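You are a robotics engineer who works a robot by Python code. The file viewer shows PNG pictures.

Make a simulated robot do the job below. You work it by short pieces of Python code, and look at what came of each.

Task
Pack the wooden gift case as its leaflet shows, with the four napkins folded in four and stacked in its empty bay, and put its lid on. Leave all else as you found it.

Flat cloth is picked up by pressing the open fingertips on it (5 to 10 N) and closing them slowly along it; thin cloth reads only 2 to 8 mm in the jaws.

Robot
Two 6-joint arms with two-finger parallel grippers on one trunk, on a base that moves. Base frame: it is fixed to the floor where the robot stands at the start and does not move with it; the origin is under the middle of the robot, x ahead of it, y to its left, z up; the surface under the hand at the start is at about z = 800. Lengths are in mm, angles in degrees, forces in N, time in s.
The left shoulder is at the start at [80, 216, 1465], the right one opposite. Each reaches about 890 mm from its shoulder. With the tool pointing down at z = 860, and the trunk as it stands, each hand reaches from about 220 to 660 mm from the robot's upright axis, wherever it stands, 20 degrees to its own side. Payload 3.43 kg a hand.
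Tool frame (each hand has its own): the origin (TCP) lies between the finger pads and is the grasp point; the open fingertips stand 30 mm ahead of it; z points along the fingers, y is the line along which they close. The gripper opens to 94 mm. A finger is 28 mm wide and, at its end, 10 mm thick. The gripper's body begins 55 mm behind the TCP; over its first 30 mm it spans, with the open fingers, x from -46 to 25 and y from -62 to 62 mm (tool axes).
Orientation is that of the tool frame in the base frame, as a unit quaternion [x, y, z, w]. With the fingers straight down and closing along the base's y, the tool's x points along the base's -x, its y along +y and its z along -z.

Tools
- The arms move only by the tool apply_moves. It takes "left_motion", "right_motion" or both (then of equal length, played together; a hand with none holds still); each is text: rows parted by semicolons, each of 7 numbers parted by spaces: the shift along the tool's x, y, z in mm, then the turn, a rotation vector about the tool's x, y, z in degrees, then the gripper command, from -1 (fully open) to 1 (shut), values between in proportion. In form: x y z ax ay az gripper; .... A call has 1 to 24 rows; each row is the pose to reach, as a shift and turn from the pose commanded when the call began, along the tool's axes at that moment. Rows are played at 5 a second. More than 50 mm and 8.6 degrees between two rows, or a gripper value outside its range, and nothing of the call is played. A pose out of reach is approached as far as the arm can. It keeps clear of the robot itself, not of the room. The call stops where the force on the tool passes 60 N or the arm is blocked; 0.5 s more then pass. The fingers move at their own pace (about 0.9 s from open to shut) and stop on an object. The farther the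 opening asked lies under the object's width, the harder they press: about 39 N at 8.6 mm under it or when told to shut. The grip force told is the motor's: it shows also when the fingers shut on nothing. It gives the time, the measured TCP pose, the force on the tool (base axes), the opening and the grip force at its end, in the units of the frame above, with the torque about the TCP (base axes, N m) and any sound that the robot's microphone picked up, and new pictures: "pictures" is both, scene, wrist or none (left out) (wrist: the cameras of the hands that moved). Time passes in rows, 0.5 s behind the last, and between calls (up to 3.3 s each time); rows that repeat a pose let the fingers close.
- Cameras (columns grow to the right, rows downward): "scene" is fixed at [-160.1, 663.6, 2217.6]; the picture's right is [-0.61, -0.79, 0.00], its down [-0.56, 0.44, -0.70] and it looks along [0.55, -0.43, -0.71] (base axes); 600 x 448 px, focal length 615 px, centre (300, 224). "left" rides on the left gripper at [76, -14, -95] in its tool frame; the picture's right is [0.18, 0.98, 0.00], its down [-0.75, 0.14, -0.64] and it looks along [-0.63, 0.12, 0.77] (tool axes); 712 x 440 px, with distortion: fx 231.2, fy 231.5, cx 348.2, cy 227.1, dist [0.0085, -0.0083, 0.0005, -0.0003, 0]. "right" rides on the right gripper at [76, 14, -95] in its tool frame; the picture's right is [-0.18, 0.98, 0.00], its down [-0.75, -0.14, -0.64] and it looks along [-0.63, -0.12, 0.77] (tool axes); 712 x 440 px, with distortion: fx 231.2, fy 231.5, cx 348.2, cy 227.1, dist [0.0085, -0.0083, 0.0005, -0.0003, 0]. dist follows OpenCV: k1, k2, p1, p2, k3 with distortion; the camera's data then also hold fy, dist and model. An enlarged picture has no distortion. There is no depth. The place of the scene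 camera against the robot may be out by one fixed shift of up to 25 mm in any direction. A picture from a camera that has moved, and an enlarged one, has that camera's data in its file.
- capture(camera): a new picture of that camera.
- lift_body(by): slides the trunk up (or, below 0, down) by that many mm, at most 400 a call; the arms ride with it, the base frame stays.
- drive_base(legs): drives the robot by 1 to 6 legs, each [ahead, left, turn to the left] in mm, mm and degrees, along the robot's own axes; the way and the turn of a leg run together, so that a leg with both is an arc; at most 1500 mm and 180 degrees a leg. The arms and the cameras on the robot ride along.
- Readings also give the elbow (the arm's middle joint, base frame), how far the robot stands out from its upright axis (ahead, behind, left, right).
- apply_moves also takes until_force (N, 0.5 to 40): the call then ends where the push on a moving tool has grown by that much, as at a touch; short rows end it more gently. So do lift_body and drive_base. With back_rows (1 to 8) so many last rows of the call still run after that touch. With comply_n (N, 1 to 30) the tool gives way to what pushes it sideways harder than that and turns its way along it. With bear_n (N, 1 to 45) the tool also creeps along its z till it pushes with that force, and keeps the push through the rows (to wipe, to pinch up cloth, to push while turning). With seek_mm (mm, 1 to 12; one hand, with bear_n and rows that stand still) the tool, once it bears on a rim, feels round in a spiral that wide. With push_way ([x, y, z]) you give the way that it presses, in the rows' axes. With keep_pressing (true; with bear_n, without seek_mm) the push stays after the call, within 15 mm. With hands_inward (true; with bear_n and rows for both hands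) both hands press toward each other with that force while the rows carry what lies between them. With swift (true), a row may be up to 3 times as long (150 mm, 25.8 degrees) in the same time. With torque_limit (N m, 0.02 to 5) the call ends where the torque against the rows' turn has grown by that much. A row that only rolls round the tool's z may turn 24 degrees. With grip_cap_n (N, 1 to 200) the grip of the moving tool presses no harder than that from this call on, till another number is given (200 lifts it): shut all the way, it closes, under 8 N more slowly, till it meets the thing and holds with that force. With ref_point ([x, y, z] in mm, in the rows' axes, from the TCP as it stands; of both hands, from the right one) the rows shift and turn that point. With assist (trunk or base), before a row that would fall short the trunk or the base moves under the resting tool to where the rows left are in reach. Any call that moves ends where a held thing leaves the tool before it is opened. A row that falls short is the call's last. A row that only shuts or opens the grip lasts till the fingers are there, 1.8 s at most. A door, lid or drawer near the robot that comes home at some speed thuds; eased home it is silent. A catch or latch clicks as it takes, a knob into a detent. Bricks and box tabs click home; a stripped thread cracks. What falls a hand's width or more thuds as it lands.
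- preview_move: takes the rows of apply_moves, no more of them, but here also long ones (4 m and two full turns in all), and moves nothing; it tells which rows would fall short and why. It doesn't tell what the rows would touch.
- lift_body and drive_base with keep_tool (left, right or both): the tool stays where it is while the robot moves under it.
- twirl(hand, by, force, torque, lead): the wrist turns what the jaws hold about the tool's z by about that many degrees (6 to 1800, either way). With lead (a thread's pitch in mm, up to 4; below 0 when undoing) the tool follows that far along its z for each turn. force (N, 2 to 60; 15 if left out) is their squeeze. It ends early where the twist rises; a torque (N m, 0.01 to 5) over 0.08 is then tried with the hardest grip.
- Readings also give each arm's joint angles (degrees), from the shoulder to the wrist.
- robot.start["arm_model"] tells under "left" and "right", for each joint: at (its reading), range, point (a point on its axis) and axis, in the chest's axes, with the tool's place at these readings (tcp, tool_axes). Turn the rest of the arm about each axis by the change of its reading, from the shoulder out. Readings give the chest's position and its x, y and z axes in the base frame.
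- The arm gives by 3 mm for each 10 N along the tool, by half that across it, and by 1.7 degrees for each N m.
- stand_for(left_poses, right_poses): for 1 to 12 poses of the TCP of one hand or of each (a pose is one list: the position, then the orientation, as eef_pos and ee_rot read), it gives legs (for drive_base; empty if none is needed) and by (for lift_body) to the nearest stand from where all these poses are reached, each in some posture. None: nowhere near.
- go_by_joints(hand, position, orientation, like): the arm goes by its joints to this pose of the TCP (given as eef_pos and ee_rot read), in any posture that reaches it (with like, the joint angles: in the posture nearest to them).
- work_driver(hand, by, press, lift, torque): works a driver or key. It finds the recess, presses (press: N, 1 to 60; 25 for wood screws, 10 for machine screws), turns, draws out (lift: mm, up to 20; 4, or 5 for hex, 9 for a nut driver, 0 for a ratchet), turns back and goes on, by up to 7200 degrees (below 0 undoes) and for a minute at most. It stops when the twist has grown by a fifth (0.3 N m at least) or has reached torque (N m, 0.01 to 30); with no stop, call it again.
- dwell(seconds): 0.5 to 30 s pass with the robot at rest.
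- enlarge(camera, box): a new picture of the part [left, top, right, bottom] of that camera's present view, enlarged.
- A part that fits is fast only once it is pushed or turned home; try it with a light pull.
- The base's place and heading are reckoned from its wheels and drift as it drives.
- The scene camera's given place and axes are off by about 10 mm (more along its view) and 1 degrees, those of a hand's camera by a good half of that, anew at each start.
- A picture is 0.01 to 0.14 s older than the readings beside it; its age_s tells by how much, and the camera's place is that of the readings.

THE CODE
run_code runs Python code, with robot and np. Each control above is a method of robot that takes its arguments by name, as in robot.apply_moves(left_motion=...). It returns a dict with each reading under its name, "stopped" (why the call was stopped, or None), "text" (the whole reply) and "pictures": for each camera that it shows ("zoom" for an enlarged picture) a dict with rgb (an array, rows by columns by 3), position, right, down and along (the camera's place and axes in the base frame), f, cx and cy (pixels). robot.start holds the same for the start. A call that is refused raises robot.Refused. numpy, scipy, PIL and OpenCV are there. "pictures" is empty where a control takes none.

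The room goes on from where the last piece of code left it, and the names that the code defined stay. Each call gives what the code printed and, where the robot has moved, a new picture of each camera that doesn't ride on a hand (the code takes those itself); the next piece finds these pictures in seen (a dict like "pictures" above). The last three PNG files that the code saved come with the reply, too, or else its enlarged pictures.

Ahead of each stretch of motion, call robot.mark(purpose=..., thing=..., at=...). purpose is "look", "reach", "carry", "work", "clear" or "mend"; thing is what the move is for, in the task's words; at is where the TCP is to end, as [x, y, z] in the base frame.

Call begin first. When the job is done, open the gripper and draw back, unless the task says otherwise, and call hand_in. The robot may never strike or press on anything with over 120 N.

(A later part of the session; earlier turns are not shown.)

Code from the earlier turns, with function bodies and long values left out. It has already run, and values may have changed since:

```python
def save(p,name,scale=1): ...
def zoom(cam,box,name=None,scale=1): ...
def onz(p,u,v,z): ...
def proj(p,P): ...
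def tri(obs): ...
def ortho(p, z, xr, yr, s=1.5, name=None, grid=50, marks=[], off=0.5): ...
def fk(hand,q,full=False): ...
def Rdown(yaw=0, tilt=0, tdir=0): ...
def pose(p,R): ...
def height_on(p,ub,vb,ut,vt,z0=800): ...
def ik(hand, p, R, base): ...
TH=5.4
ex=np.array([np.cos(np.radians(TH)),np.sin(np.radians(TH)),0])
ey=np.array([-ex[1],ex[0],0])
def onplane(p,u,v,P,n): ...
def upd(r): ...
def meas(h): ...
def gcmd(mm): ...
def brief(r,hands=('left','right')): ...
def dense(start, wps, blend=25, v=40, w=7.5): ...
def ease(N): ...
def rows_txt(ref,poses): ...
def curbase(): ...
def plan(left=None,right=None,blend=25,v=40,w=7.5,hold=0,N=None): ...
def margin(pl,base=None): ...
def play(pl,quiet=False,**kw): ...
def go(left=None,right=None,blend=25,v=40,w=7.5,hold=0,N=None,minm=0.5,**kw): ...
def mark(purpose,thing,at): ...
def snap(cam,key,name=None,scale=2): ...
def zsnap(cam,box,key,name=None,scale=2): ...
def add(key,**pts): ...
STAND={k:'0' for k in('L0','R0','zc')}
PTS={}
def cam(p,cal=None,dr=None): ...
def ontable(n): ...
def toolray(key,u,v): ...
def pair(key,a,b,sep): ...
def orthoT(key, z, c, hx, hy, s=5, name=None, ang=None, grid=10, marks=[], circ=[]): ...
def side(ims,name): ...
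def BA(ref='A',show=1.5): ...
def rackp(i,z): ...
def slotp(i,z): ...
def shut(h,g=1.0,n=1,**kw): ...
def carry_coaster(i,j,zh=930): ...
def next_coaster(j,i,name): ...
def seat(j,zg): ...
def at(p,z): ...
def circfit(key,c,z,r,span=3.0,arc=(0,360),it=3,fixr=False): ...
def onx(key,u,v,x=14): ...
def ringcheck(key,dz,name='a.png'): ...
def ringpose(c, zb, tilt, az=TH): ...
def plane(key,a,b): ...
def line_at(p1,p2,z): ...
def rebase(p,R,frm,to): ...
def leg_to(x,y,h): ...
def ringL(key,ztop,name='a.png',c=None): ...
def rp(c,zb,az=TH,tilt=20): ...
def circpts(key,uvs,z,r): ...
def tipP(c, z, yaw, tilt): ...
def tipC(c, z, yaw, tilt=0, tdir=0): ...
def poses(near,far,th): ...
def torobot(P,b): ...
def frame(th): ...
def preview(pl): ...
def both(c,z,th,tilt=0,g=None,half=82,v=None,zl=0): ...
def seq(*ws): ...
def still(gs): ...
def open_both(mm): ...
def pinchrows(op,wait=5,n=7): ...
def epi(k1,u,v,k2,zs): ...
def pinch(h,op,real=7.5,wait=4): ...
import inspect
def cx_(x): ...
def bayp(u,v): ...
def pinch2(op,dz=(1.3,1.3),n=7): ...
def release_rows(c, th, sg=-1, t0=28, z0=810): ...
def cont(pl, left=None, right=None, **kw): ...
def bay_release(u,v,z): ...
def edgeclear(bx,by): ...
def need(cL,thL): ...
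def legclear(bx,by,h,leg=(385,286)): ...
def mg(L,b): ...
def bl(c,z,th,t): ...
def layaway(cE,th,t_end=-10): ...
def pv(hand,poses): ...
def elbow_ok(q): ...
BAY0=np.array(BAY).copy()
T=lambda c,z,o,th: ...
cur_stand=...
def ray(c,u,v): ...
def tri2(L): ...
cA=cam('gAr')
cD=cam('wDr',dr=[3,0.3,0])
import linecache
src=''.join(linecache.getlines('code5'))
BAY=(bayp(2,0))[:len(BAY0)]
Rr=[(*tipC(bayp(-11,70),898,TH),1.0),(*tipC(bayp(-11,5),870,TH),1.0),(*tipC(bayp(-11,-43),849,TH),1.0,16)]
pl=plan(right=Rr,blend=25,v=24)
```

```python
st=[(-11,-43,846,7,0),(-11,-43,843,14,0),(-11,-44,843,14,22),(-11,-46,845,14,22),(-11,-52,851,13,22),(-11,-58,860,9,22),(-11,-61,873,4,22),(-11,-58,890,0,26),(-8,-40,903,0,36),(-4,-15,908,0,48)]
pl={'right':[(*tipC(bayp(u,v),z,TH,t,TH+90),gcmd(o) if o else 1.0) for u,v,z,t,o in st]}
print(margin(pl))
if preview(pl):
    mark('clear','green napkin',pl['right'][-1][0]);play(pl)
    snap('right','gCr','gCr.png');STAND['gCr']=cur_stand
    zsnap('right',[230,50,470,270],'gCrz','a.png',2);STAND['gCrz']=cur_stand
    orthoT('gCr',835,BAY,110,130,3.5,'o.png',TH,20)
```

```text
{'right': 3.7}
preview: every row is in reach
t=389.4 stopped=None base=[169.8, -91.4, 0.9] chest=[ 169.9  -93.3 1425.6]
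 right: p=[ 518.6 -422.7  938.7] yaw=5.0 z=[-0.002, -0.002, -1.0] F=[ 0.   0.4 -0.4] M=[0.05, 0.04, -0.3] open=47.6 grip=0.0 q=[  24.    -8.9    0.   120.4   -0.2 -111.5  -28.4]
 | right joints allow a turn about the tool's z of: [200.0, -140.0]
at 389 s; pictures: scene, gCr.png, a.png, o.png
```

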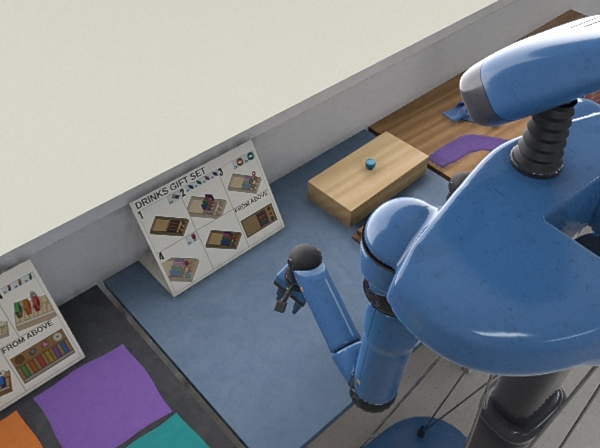

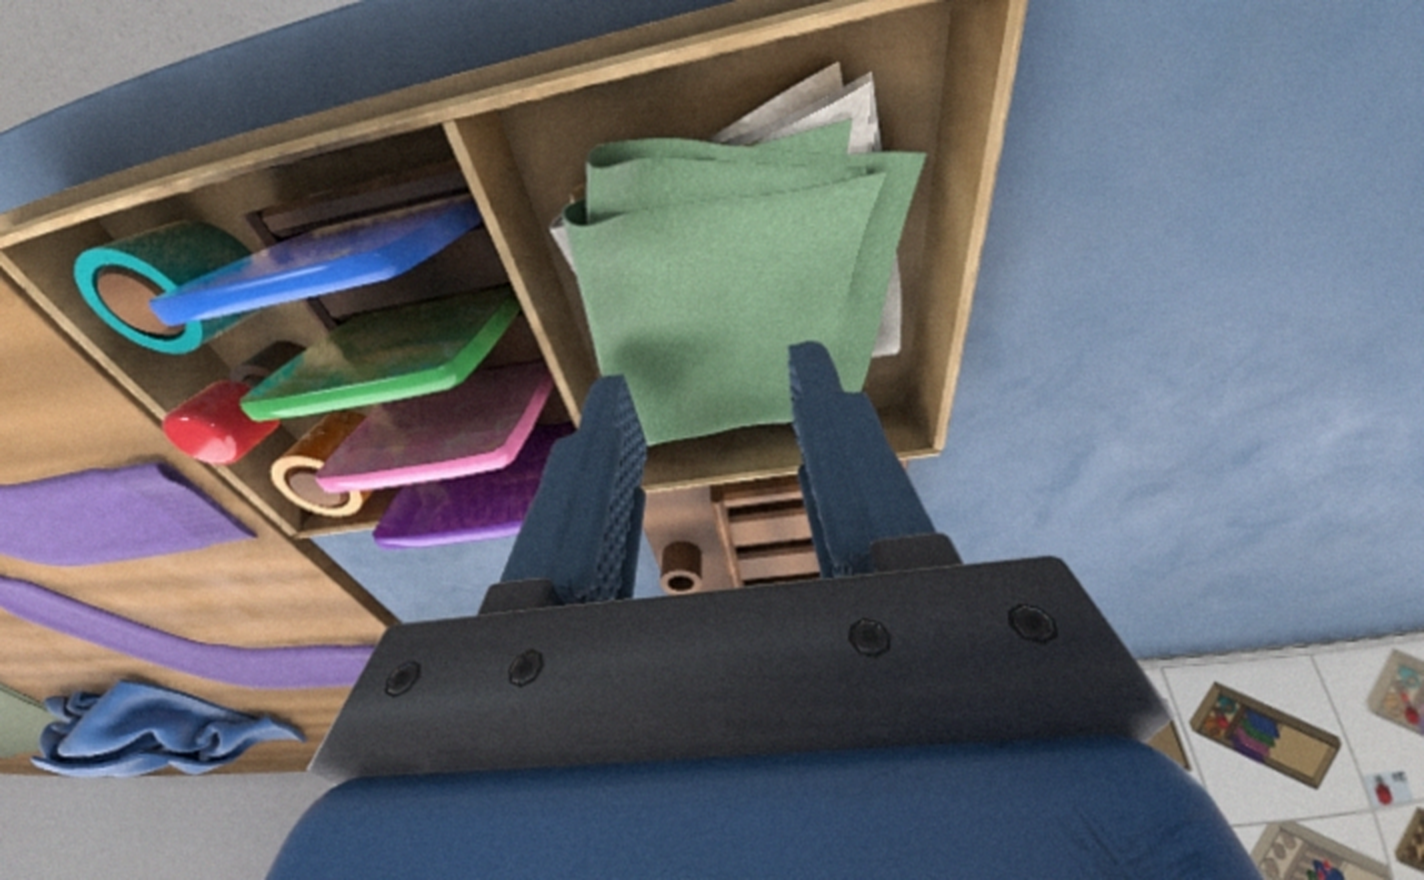

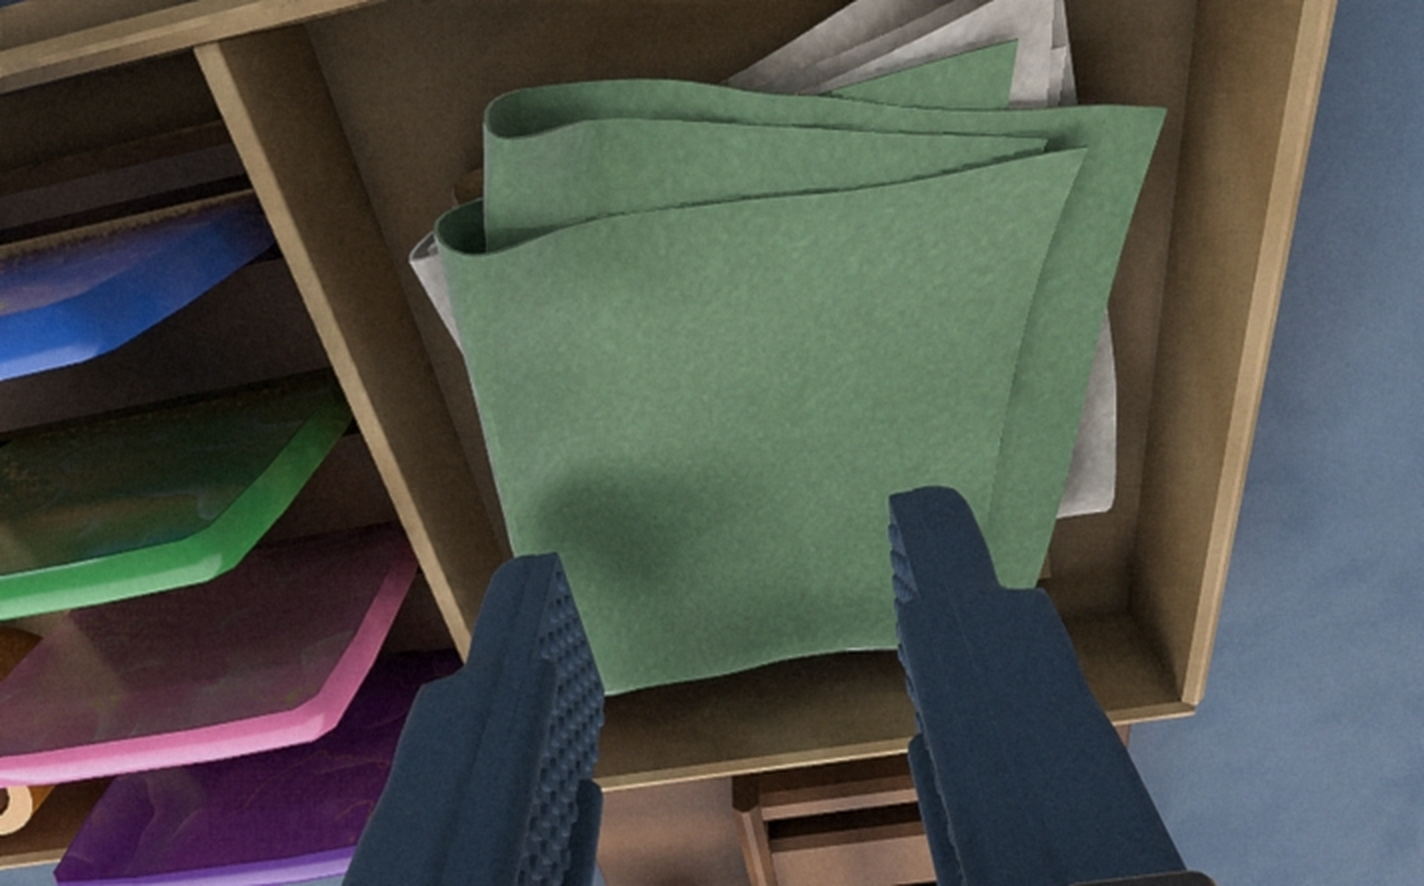

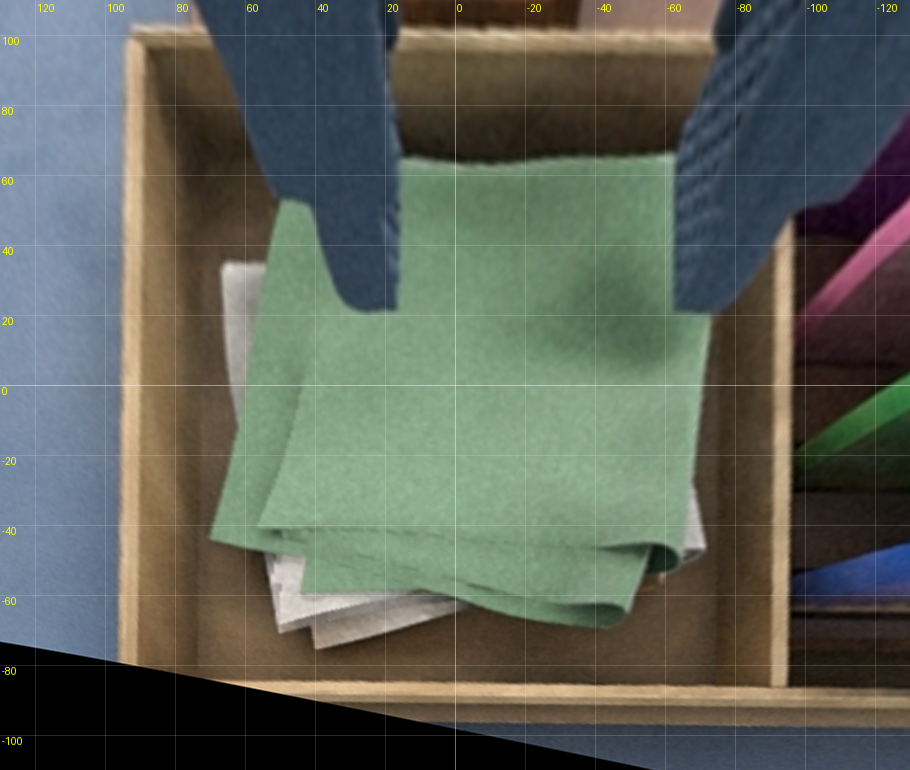

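```python
KN=np.array([937,-503,0.]);CC=np.array([531,-509,0.])
res=[]
for bx in range(190,236,5):
  for by in range(-400,-239,10):
    for hd in range(0,31,5):
        if edgeclear(bx,by)<180: continue
        if legclear(bx,by,hd,(461,-714))<40: continue
        lo=(bx,by,hd,1425.6);hi=(bx,by,hd,1525.6)
        ms=[];el=[]
        for p,b in((at(KN,906),lo),(at(KN,950),lo),(at(CC,1006),hi),(at((CC+KN)/2-[80,0,0],1006),hi),(at(CC,938),hi)):
            q,m=ik('right',p,Rdown(TH),b);ms.append(m);el.append(elbow_ok(q) if q is not None and q[1]<0 else 0)
        if max(el)<0.13: res.append((round(min(ms),1),bx,by,hd,round(max(el),2),np.round(ms,1).tolist()))
res.sort(reverse=True)
for x in res[:8]: print(x)
print([x for x in res if x[3]==10][:3]);print([x for x in res if x[3]==15][:3])
print({k:np.round(v,1).tolist() for k,v in PTS.items() if k[0] in 'cCLlKkrR'})
```

```text
(np.float64(9.8), 220, -400, 25, np.float64(0.07), [14.9, 17.3, 16.0, 9.8, 28.2])
(np.float64(9.8), 215, -390, 25, np.float64(0.1), [13.7, 17.9, 16.1, 9.8, 28.1])
(np.float64(9.7), 215, -400, 25, np.float64(0.07), [13.4, 18.1, 15.9, 9.7, 27.8])
(np.float64(9.7), 210, -390, 25, np.float64(0.1), [12.3, 18.7, 15.8, 9.7, 27.7])
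(np.float64(9.7), 210, -400, 25, np.float64(0.07), [12.0, 18.7, 15.5, 9.7, 27.4])
(np.float64(9.6), 220, -400, 20, np.float64(0.03), [10.2, 16.8, 14.8, 9.6, 26.8])
(np.float64(9.6), 215, -360, 20, np.float64(0.11), [9.8, 16.4, 15.2, 9.6, 27.2])
(np.float64(9.6), 215, -370, 20, np.float64(0.08), [9.6, 16.2, 15.1, 9.6, 27.1])
[(np.float64(-0.1), 215, -350, 10, np.float64(0.01), [-0.1, 6.3, 12.8, 9.5, 24.9]), (np.float64(-0.3), 220, -400, 10, 0, [-0.3, 6.0, 12.1, 9.5, 24.4]), (np.float64(-0.3), 215, -360, 10, np.float64(0.0), [-0.3, 6.0, 12.6, 9.5, 24.8])]
[(np.float64(5.1), 220, -400, 15, 0, [5.1, 11.6, 13.3, 9.4, 25.5]), (np.float64(5.1), 215, -350, 15, np.float64(0.06), [5.1, 11.6, 14.0, 9.5, 26.1]), (np.float64(4.9), 215, -360, 15, np.float64(0.03), [4.9, 11.4, 13.9, 9.4, 26.0])]
{'caseBfl': [610.9, -304.1, 799.6], 'caseBnl': [420.2, -321.5, 799.7], 'lidBfl': [1010.3, -295.9, 799.6], 'lidBnl': [821.0, -319.0, 799.8], 'lidBnr': [866.8, -706.6, 799.6], 'lidTfl': [1011.2, -296.0, 875.0], 'lidTnl': [821.2, -317.3, 873.5], 'rimIfl': [599.3, -315.8, 847.5], 'rimInl': [431.4, -330.3, 847.6], 'rimInr': [464.6, -697.5, 848.1]}
at 389 s; pictures: none, as the robot has not moved
```

```python
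NL_=(213,-362,20);b0=curbase();bL=(*NL_,b0[3])
for x,z,t in((490,965,5),(505,960,5),(520,958,4),(505,950,3)):
    pL,RL=at([x,-507],z),Rdown(TH,t,TH);q,m=ik('right',pL,RL,bL);print(x,z,t,q.round(),round(m,1),round(elbow_ok(q),2))
pL,RL=at([505,-507],958),Rdown(TH,5,TH)
p0,R0=rebase(pL,RL,bL,b0);print(p0.round(1))
pl=plan(right=[(at(meas('right')[0],950),Rdown(TH,3,TH),gcmd(56)),(p0,R0,gcmd(60))],blend=15,v=38);print(len(pl['right']),margin(pl),preview(pl))
```

```text
490 965 5 [   5.  -40.  145.    1. -100.    9.] 2.4 0.07
505 960 5 [   7.  -37.  143.    1. -101.    7.] 4.4 0.08
520 958 4 [   9.  -33.  141.    0. -104.    6.] 6.3 0.09
505 950 3 [   8.  -36.  140.    0. -102.    7.] 6.6 0.09
[ 398.4 -325.9  958. ]
preview: every row is in reach
6 {'right': 4.4} True
at 389 s; pictures: scene
```

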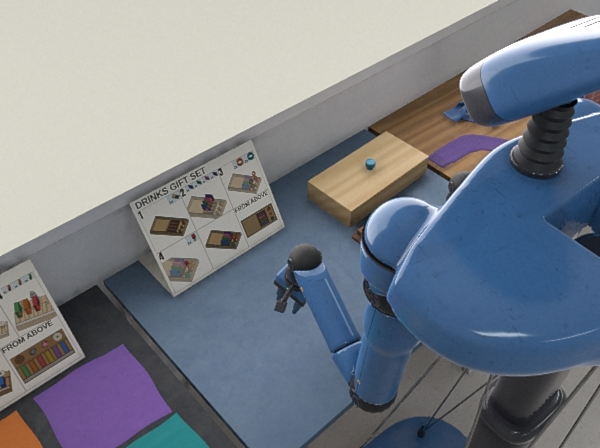

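```python
mark('reach','lid',at(KN,906))
play(pl,quiet=True)
r=upd(robot.drive_base(legs=[leg_to(*NL_)]));brief(r,['left','right']);cur_stand='LID'
for c,k in(('scene','l0s'),('right','l0r')):
    snap(c,k,k+'.png');STAND[k]=cur_stand
orthoT('l0r',835,CC,125,230,3,'o.png',TH,20)
```

```text
t=393.8 stopped=None base=[212.4, -364.5, 19.9] chest=[ 213.4 -363.2 1425.6]
 left: p=[577.6 -63.4 955.8] yaw=-55.2 z=[0.241, 0.092, -0.966] F=[-3.1  4.4  5.8] M=[-1.02, -0.58, -0.24] open=41.9 grip=0.0 q=[-10.5  -4.2   0.  117.6  -2.9 -98.7 -65.7]
 right: p=[ 504.6 -508.7  957.7] yaw=5.5 z=[0.085, 0.014, -0.996] F=[-0.6  0.8  1.4] M=[-0.33, 0.19, -0.13] open=59.6 grip=0.1 q=[   7.5  -36.8    0.   142.3   -0.4 -100.5    6.7]
at 394 s; pictures: scene, l0s.png, l0r.png, o.png
```

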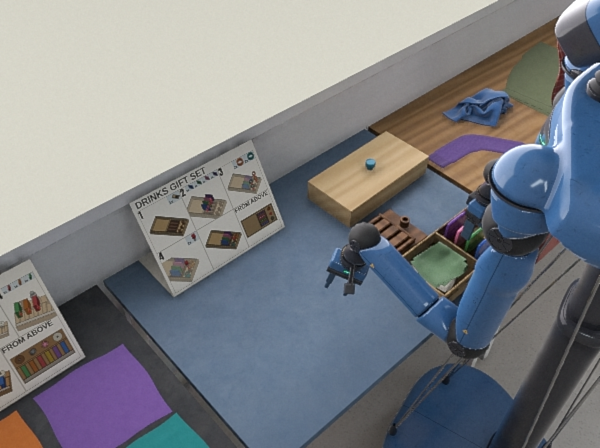

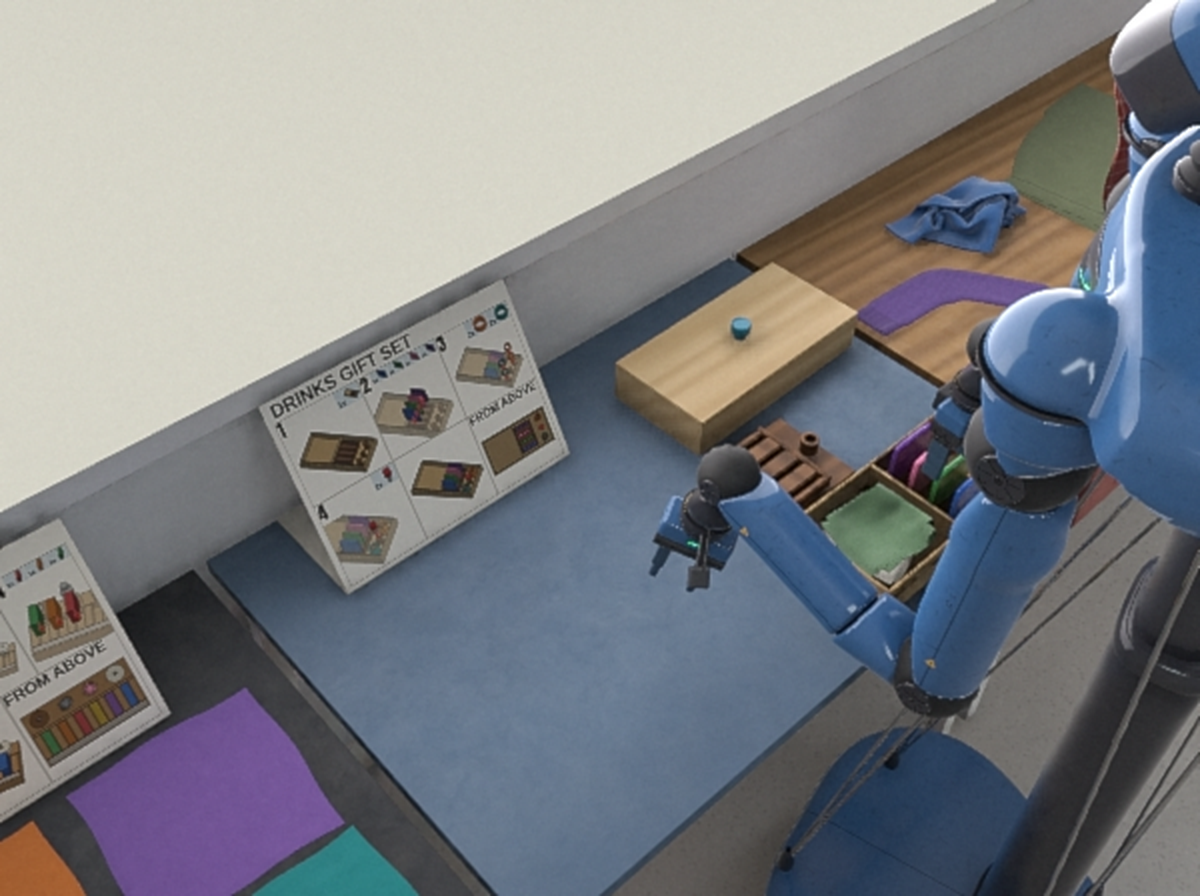

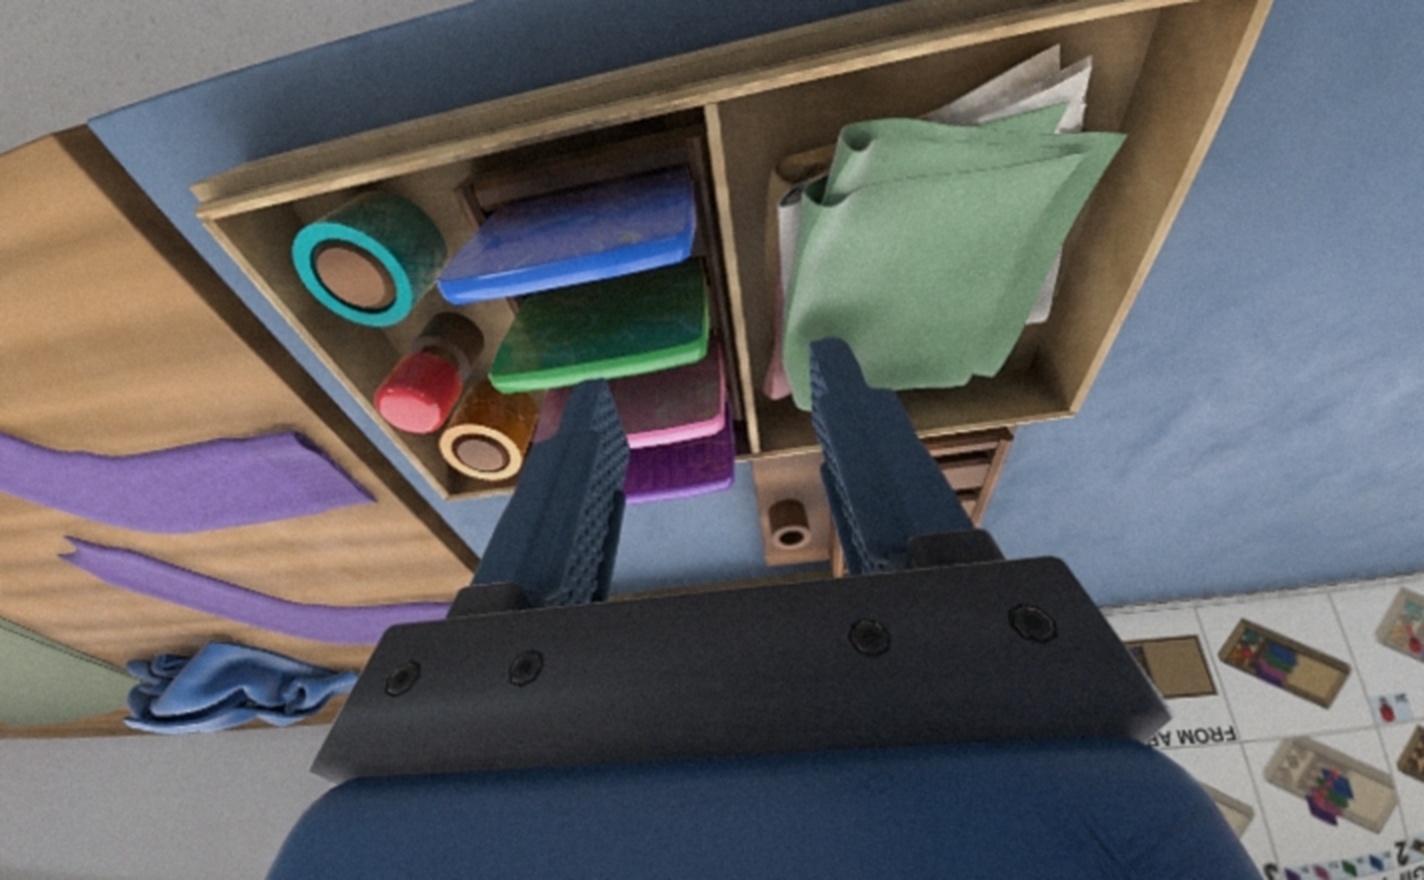

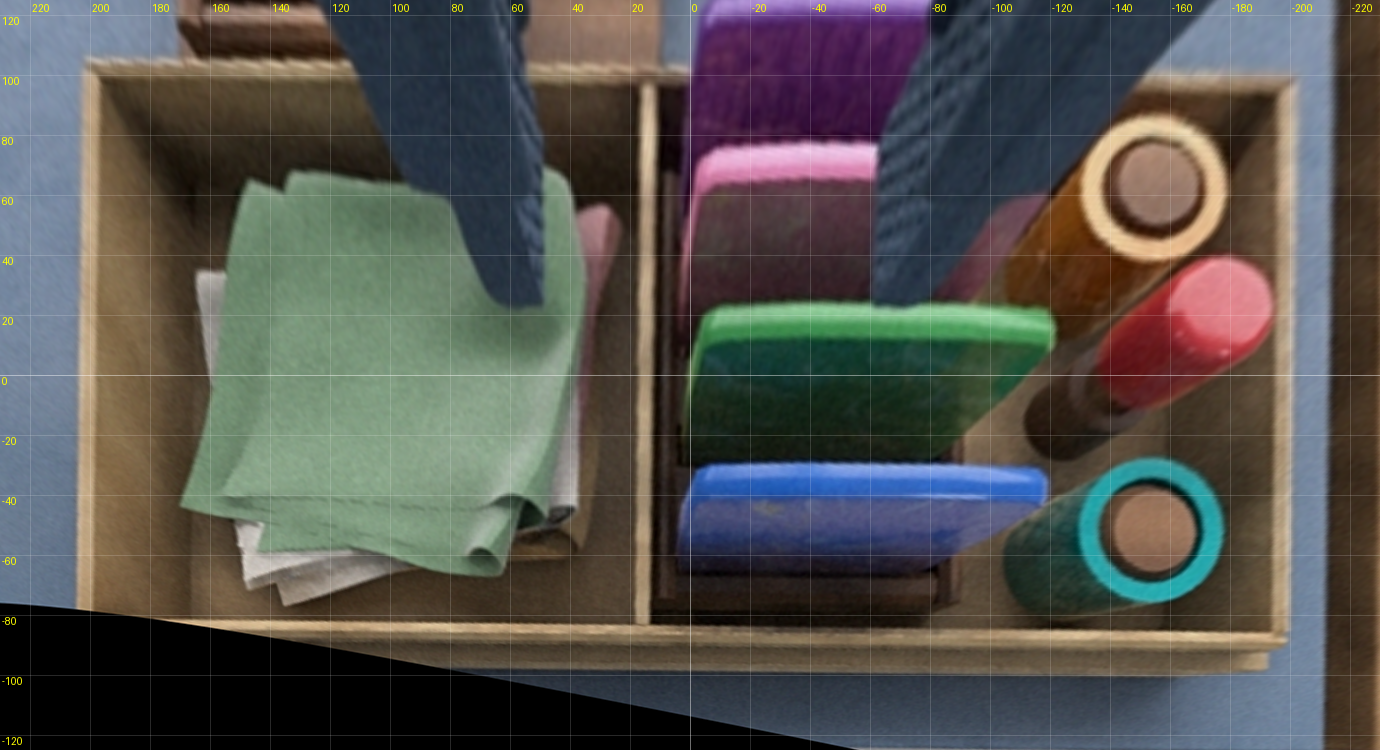

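```python
zsnap('scene',[125,135,290,300],'lf','a.png',2)
for k,box in dict(l0a=[80,70,220,170],l0b=[190,190,300,270],l0c=[480,150,600,230],l0d=[520,0,660,90],l0e=[290,10,430,100]).items():
    zsnap('right',box,k);STAND[k]=cur_stand
thC=5.3
def cp(u,v,th=None):
    a,b=frame(thC if th is None else th);return CC+u*a+v*b
ims=[orthoT('l0c',848,cp(85,185),25,25,9,None,thC,5),orthoT('l0b',848,cp(85,-185),25,25,9,None,thC,5),orthoT('l0e',848,cp(-85,15),25,25,9,None,thC,5)]
side(ims,'b.png')
ims=[orthoT('l0d',848,cp(-70,185),25,25,9,None,thC,5),orthoT('l0a',848,cp(-85,-185),25,25,9,None,thC,5),orthoT('l0a',835,cp(-85,-185),25,25,9,None,thC,5)]
side(ims,'c.png')
```

```text
at 394 s; pictures: a.png, b.png, c.png
```

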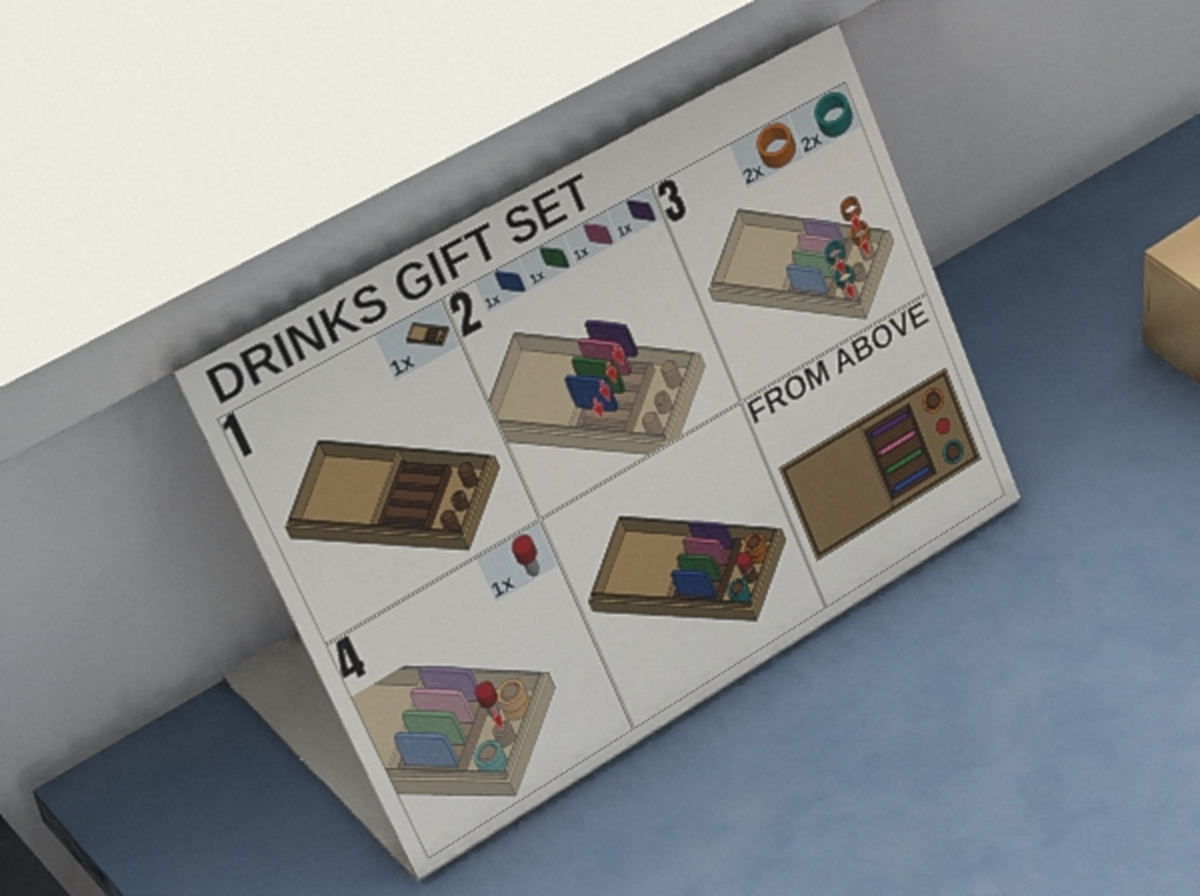

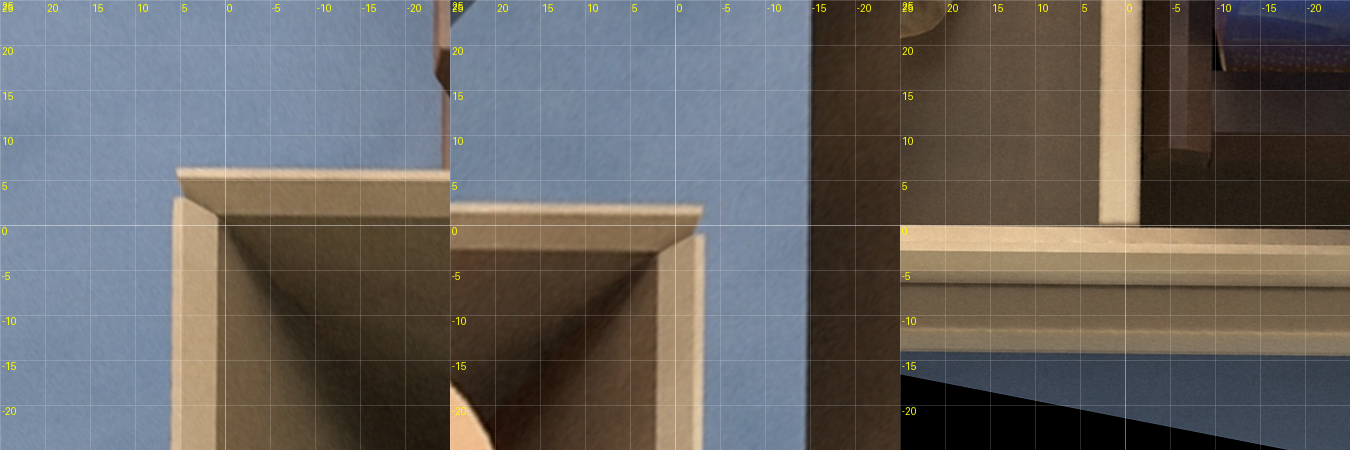

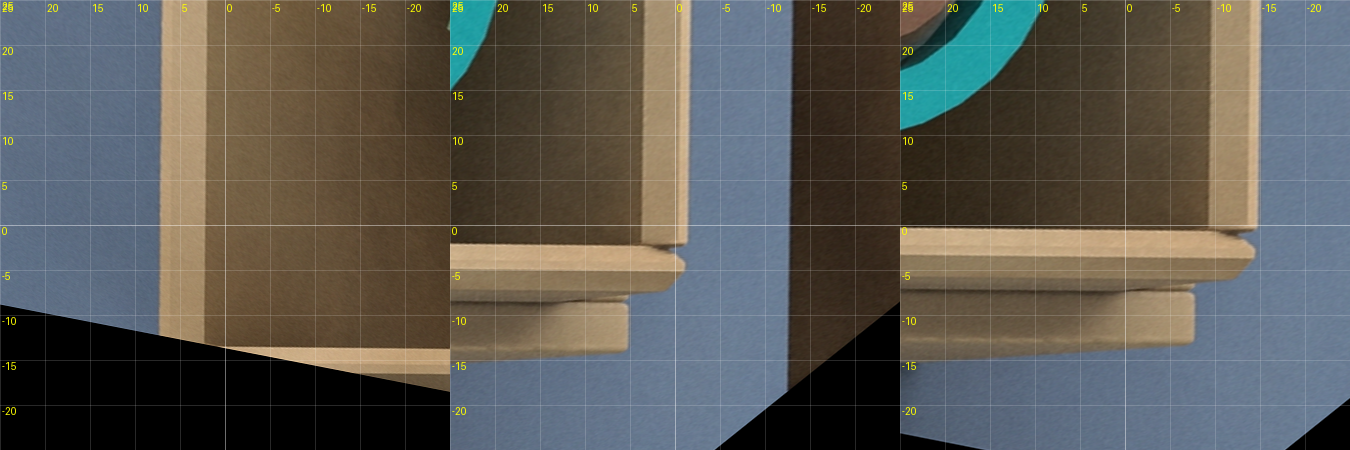

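```python
CC2=cp(-0.6,2.25);thC2=4.73;print(CC2)
KN=np.array([936.2,-504,0.]);thL=6.3
Rr=[(at(KN-[60,0,0],958),Rdown(thL,2,TH),gcmd(60)),(at(KN,946),Rdown(thL),gcmd(60))]
pl=plan(right=Rr,blend=25,v=44);print(len(pl['right']),margin(pl))
if preview(pl):
    play(pl)
    snap('right','l1r','l1r.png');STAND['l1r']=cur_stand
    zsnap('right',[290,100,400,200],'l1z','a.png',2);STAND['l1z']=cur_stand
    orthoT('l1r',874,KN,125,230,3,'o.png',thL,20)
```

```text
[ 530.2 -506.8    0. ]
11 {'right': 3.5}
preview: every row is in reach
t=396.4 stopped=None base=[212.4, -364.3, 19.9] chest=[ 213.1 -361.4 1425.6]
 right: p=[ 936.2 -502.7  946.8] yaw=6.1 z=[-0.002, -0.002, -1.0] F=[-1.7  0.5  0.2] M=[-0.34, -0.17, -0.06] open=59.6 grip=0.1 q=[ 16.3  39.1   0.   54.8  -0.1 -94.   -2.6]
 | right joints allow a turn about the tool's z of: [170.0, -170.0]
at 396 s; pictures: scene, l1r.png, a.png, o.png
```

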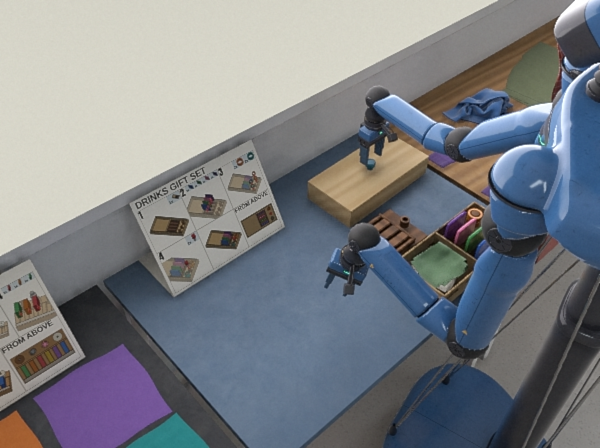

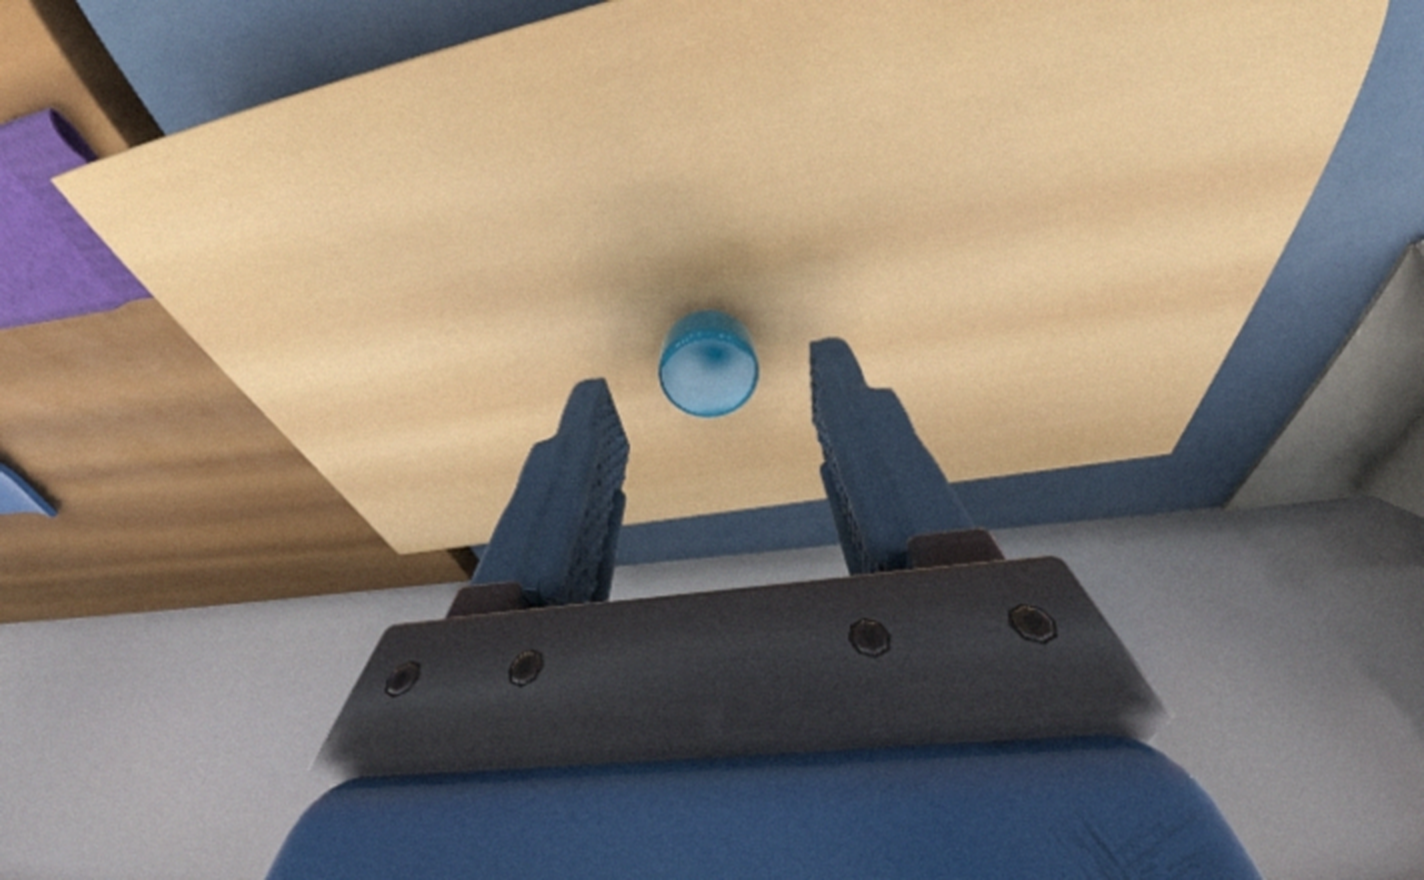

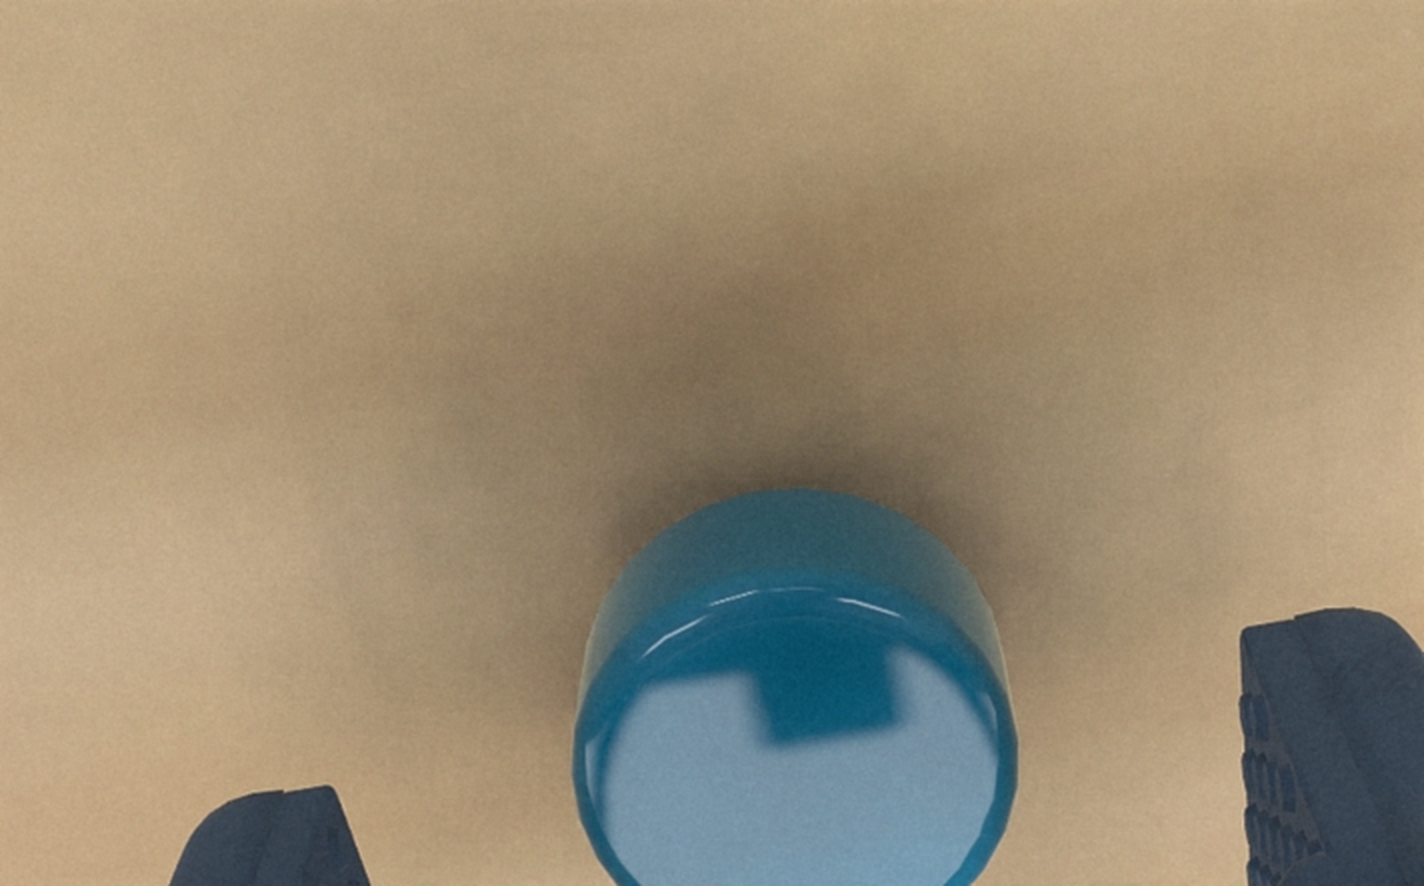

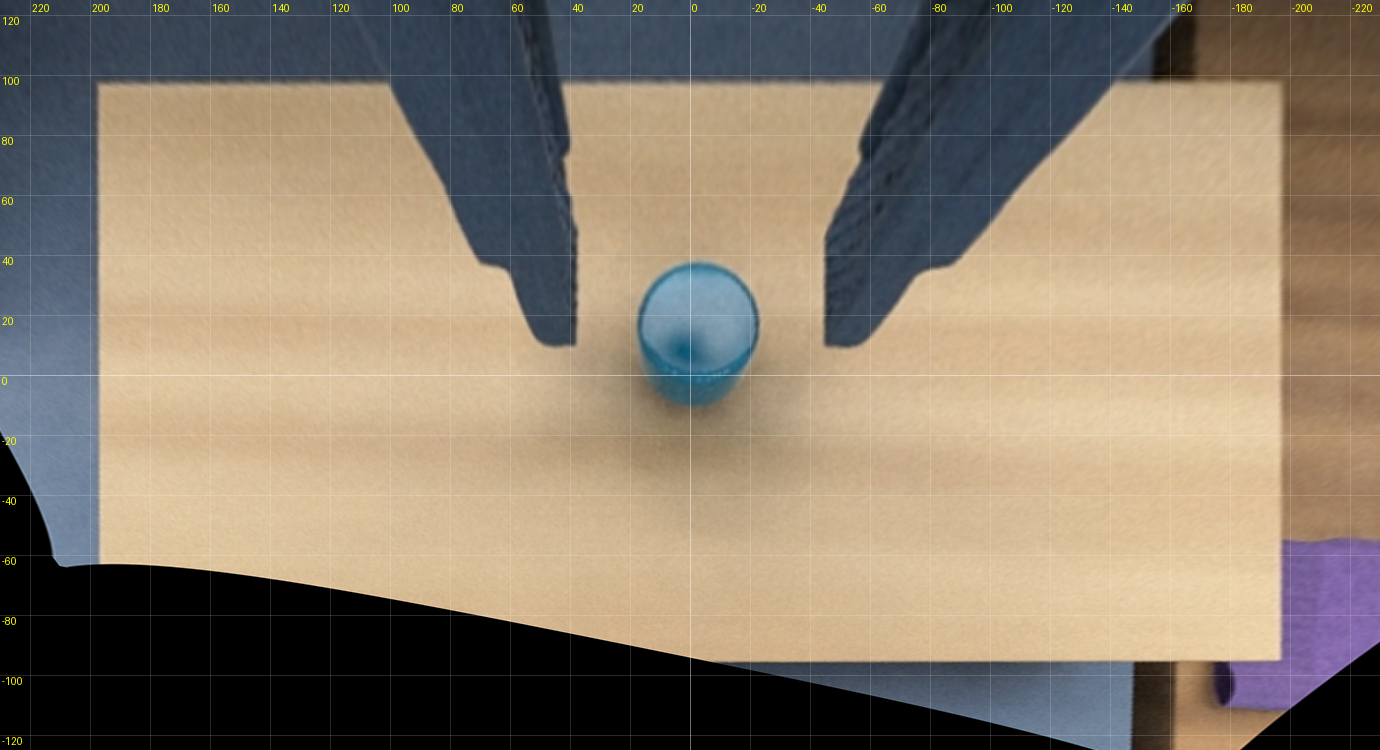

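```python
a,b=frame(thL);KN=KN+0.3*a
mark('reach','lid',at(KN,909))
go(right=[(at(KN,909),Rdown(thL),gcmd(48))],v=16,hold=0)
r=shut('right',1.0,1)
snap('right','l2r','l2r.png');STAND['l2r']=cur_stand
orthoT('l2r',875.4,KN,125,230,3,'o.png',thL,20)
```

```text
t=397.5 stopped=None base=[212.4, -364.3, 19.9] chest=[ 213.1 -361.4 1425.6]
 right: p=[ 936.4 -504.2  908.5] yaw=6.4 z=[-0.002, -0.002, -1.0] F=[-0.7 -0.2  0.3] M=[-0.1, 0.26, -0.1] open=48.1 grip=0.0 q=[ 16.4  40.2   0.   45.7  -0.1 -86.1  -3.1]
 | right joints allow a turn about the tool's z of: [170.0, -170.0]
t=398.5 stopped=None base=[212.4, -364.3, 19.9] chest=[ 212.9 -361.6 1425.6]
 right: p=[ 936.4 -504.1  909.7] yaw=6.4 z=[0.004, 0.006, -1.0] F=[ 0.9 -0.6  1.7] M=[-0.2, 0.22, -0.23] open=32.9 grip=39.3 q=[ 16.5  39.8   0.   46.7   0.3 -86.2  -3.2]
 | right joints allow a turn about the tool's z of: [170.0, -170.0]
at 399 s; pictures: scene, l2r.png, o.png
```

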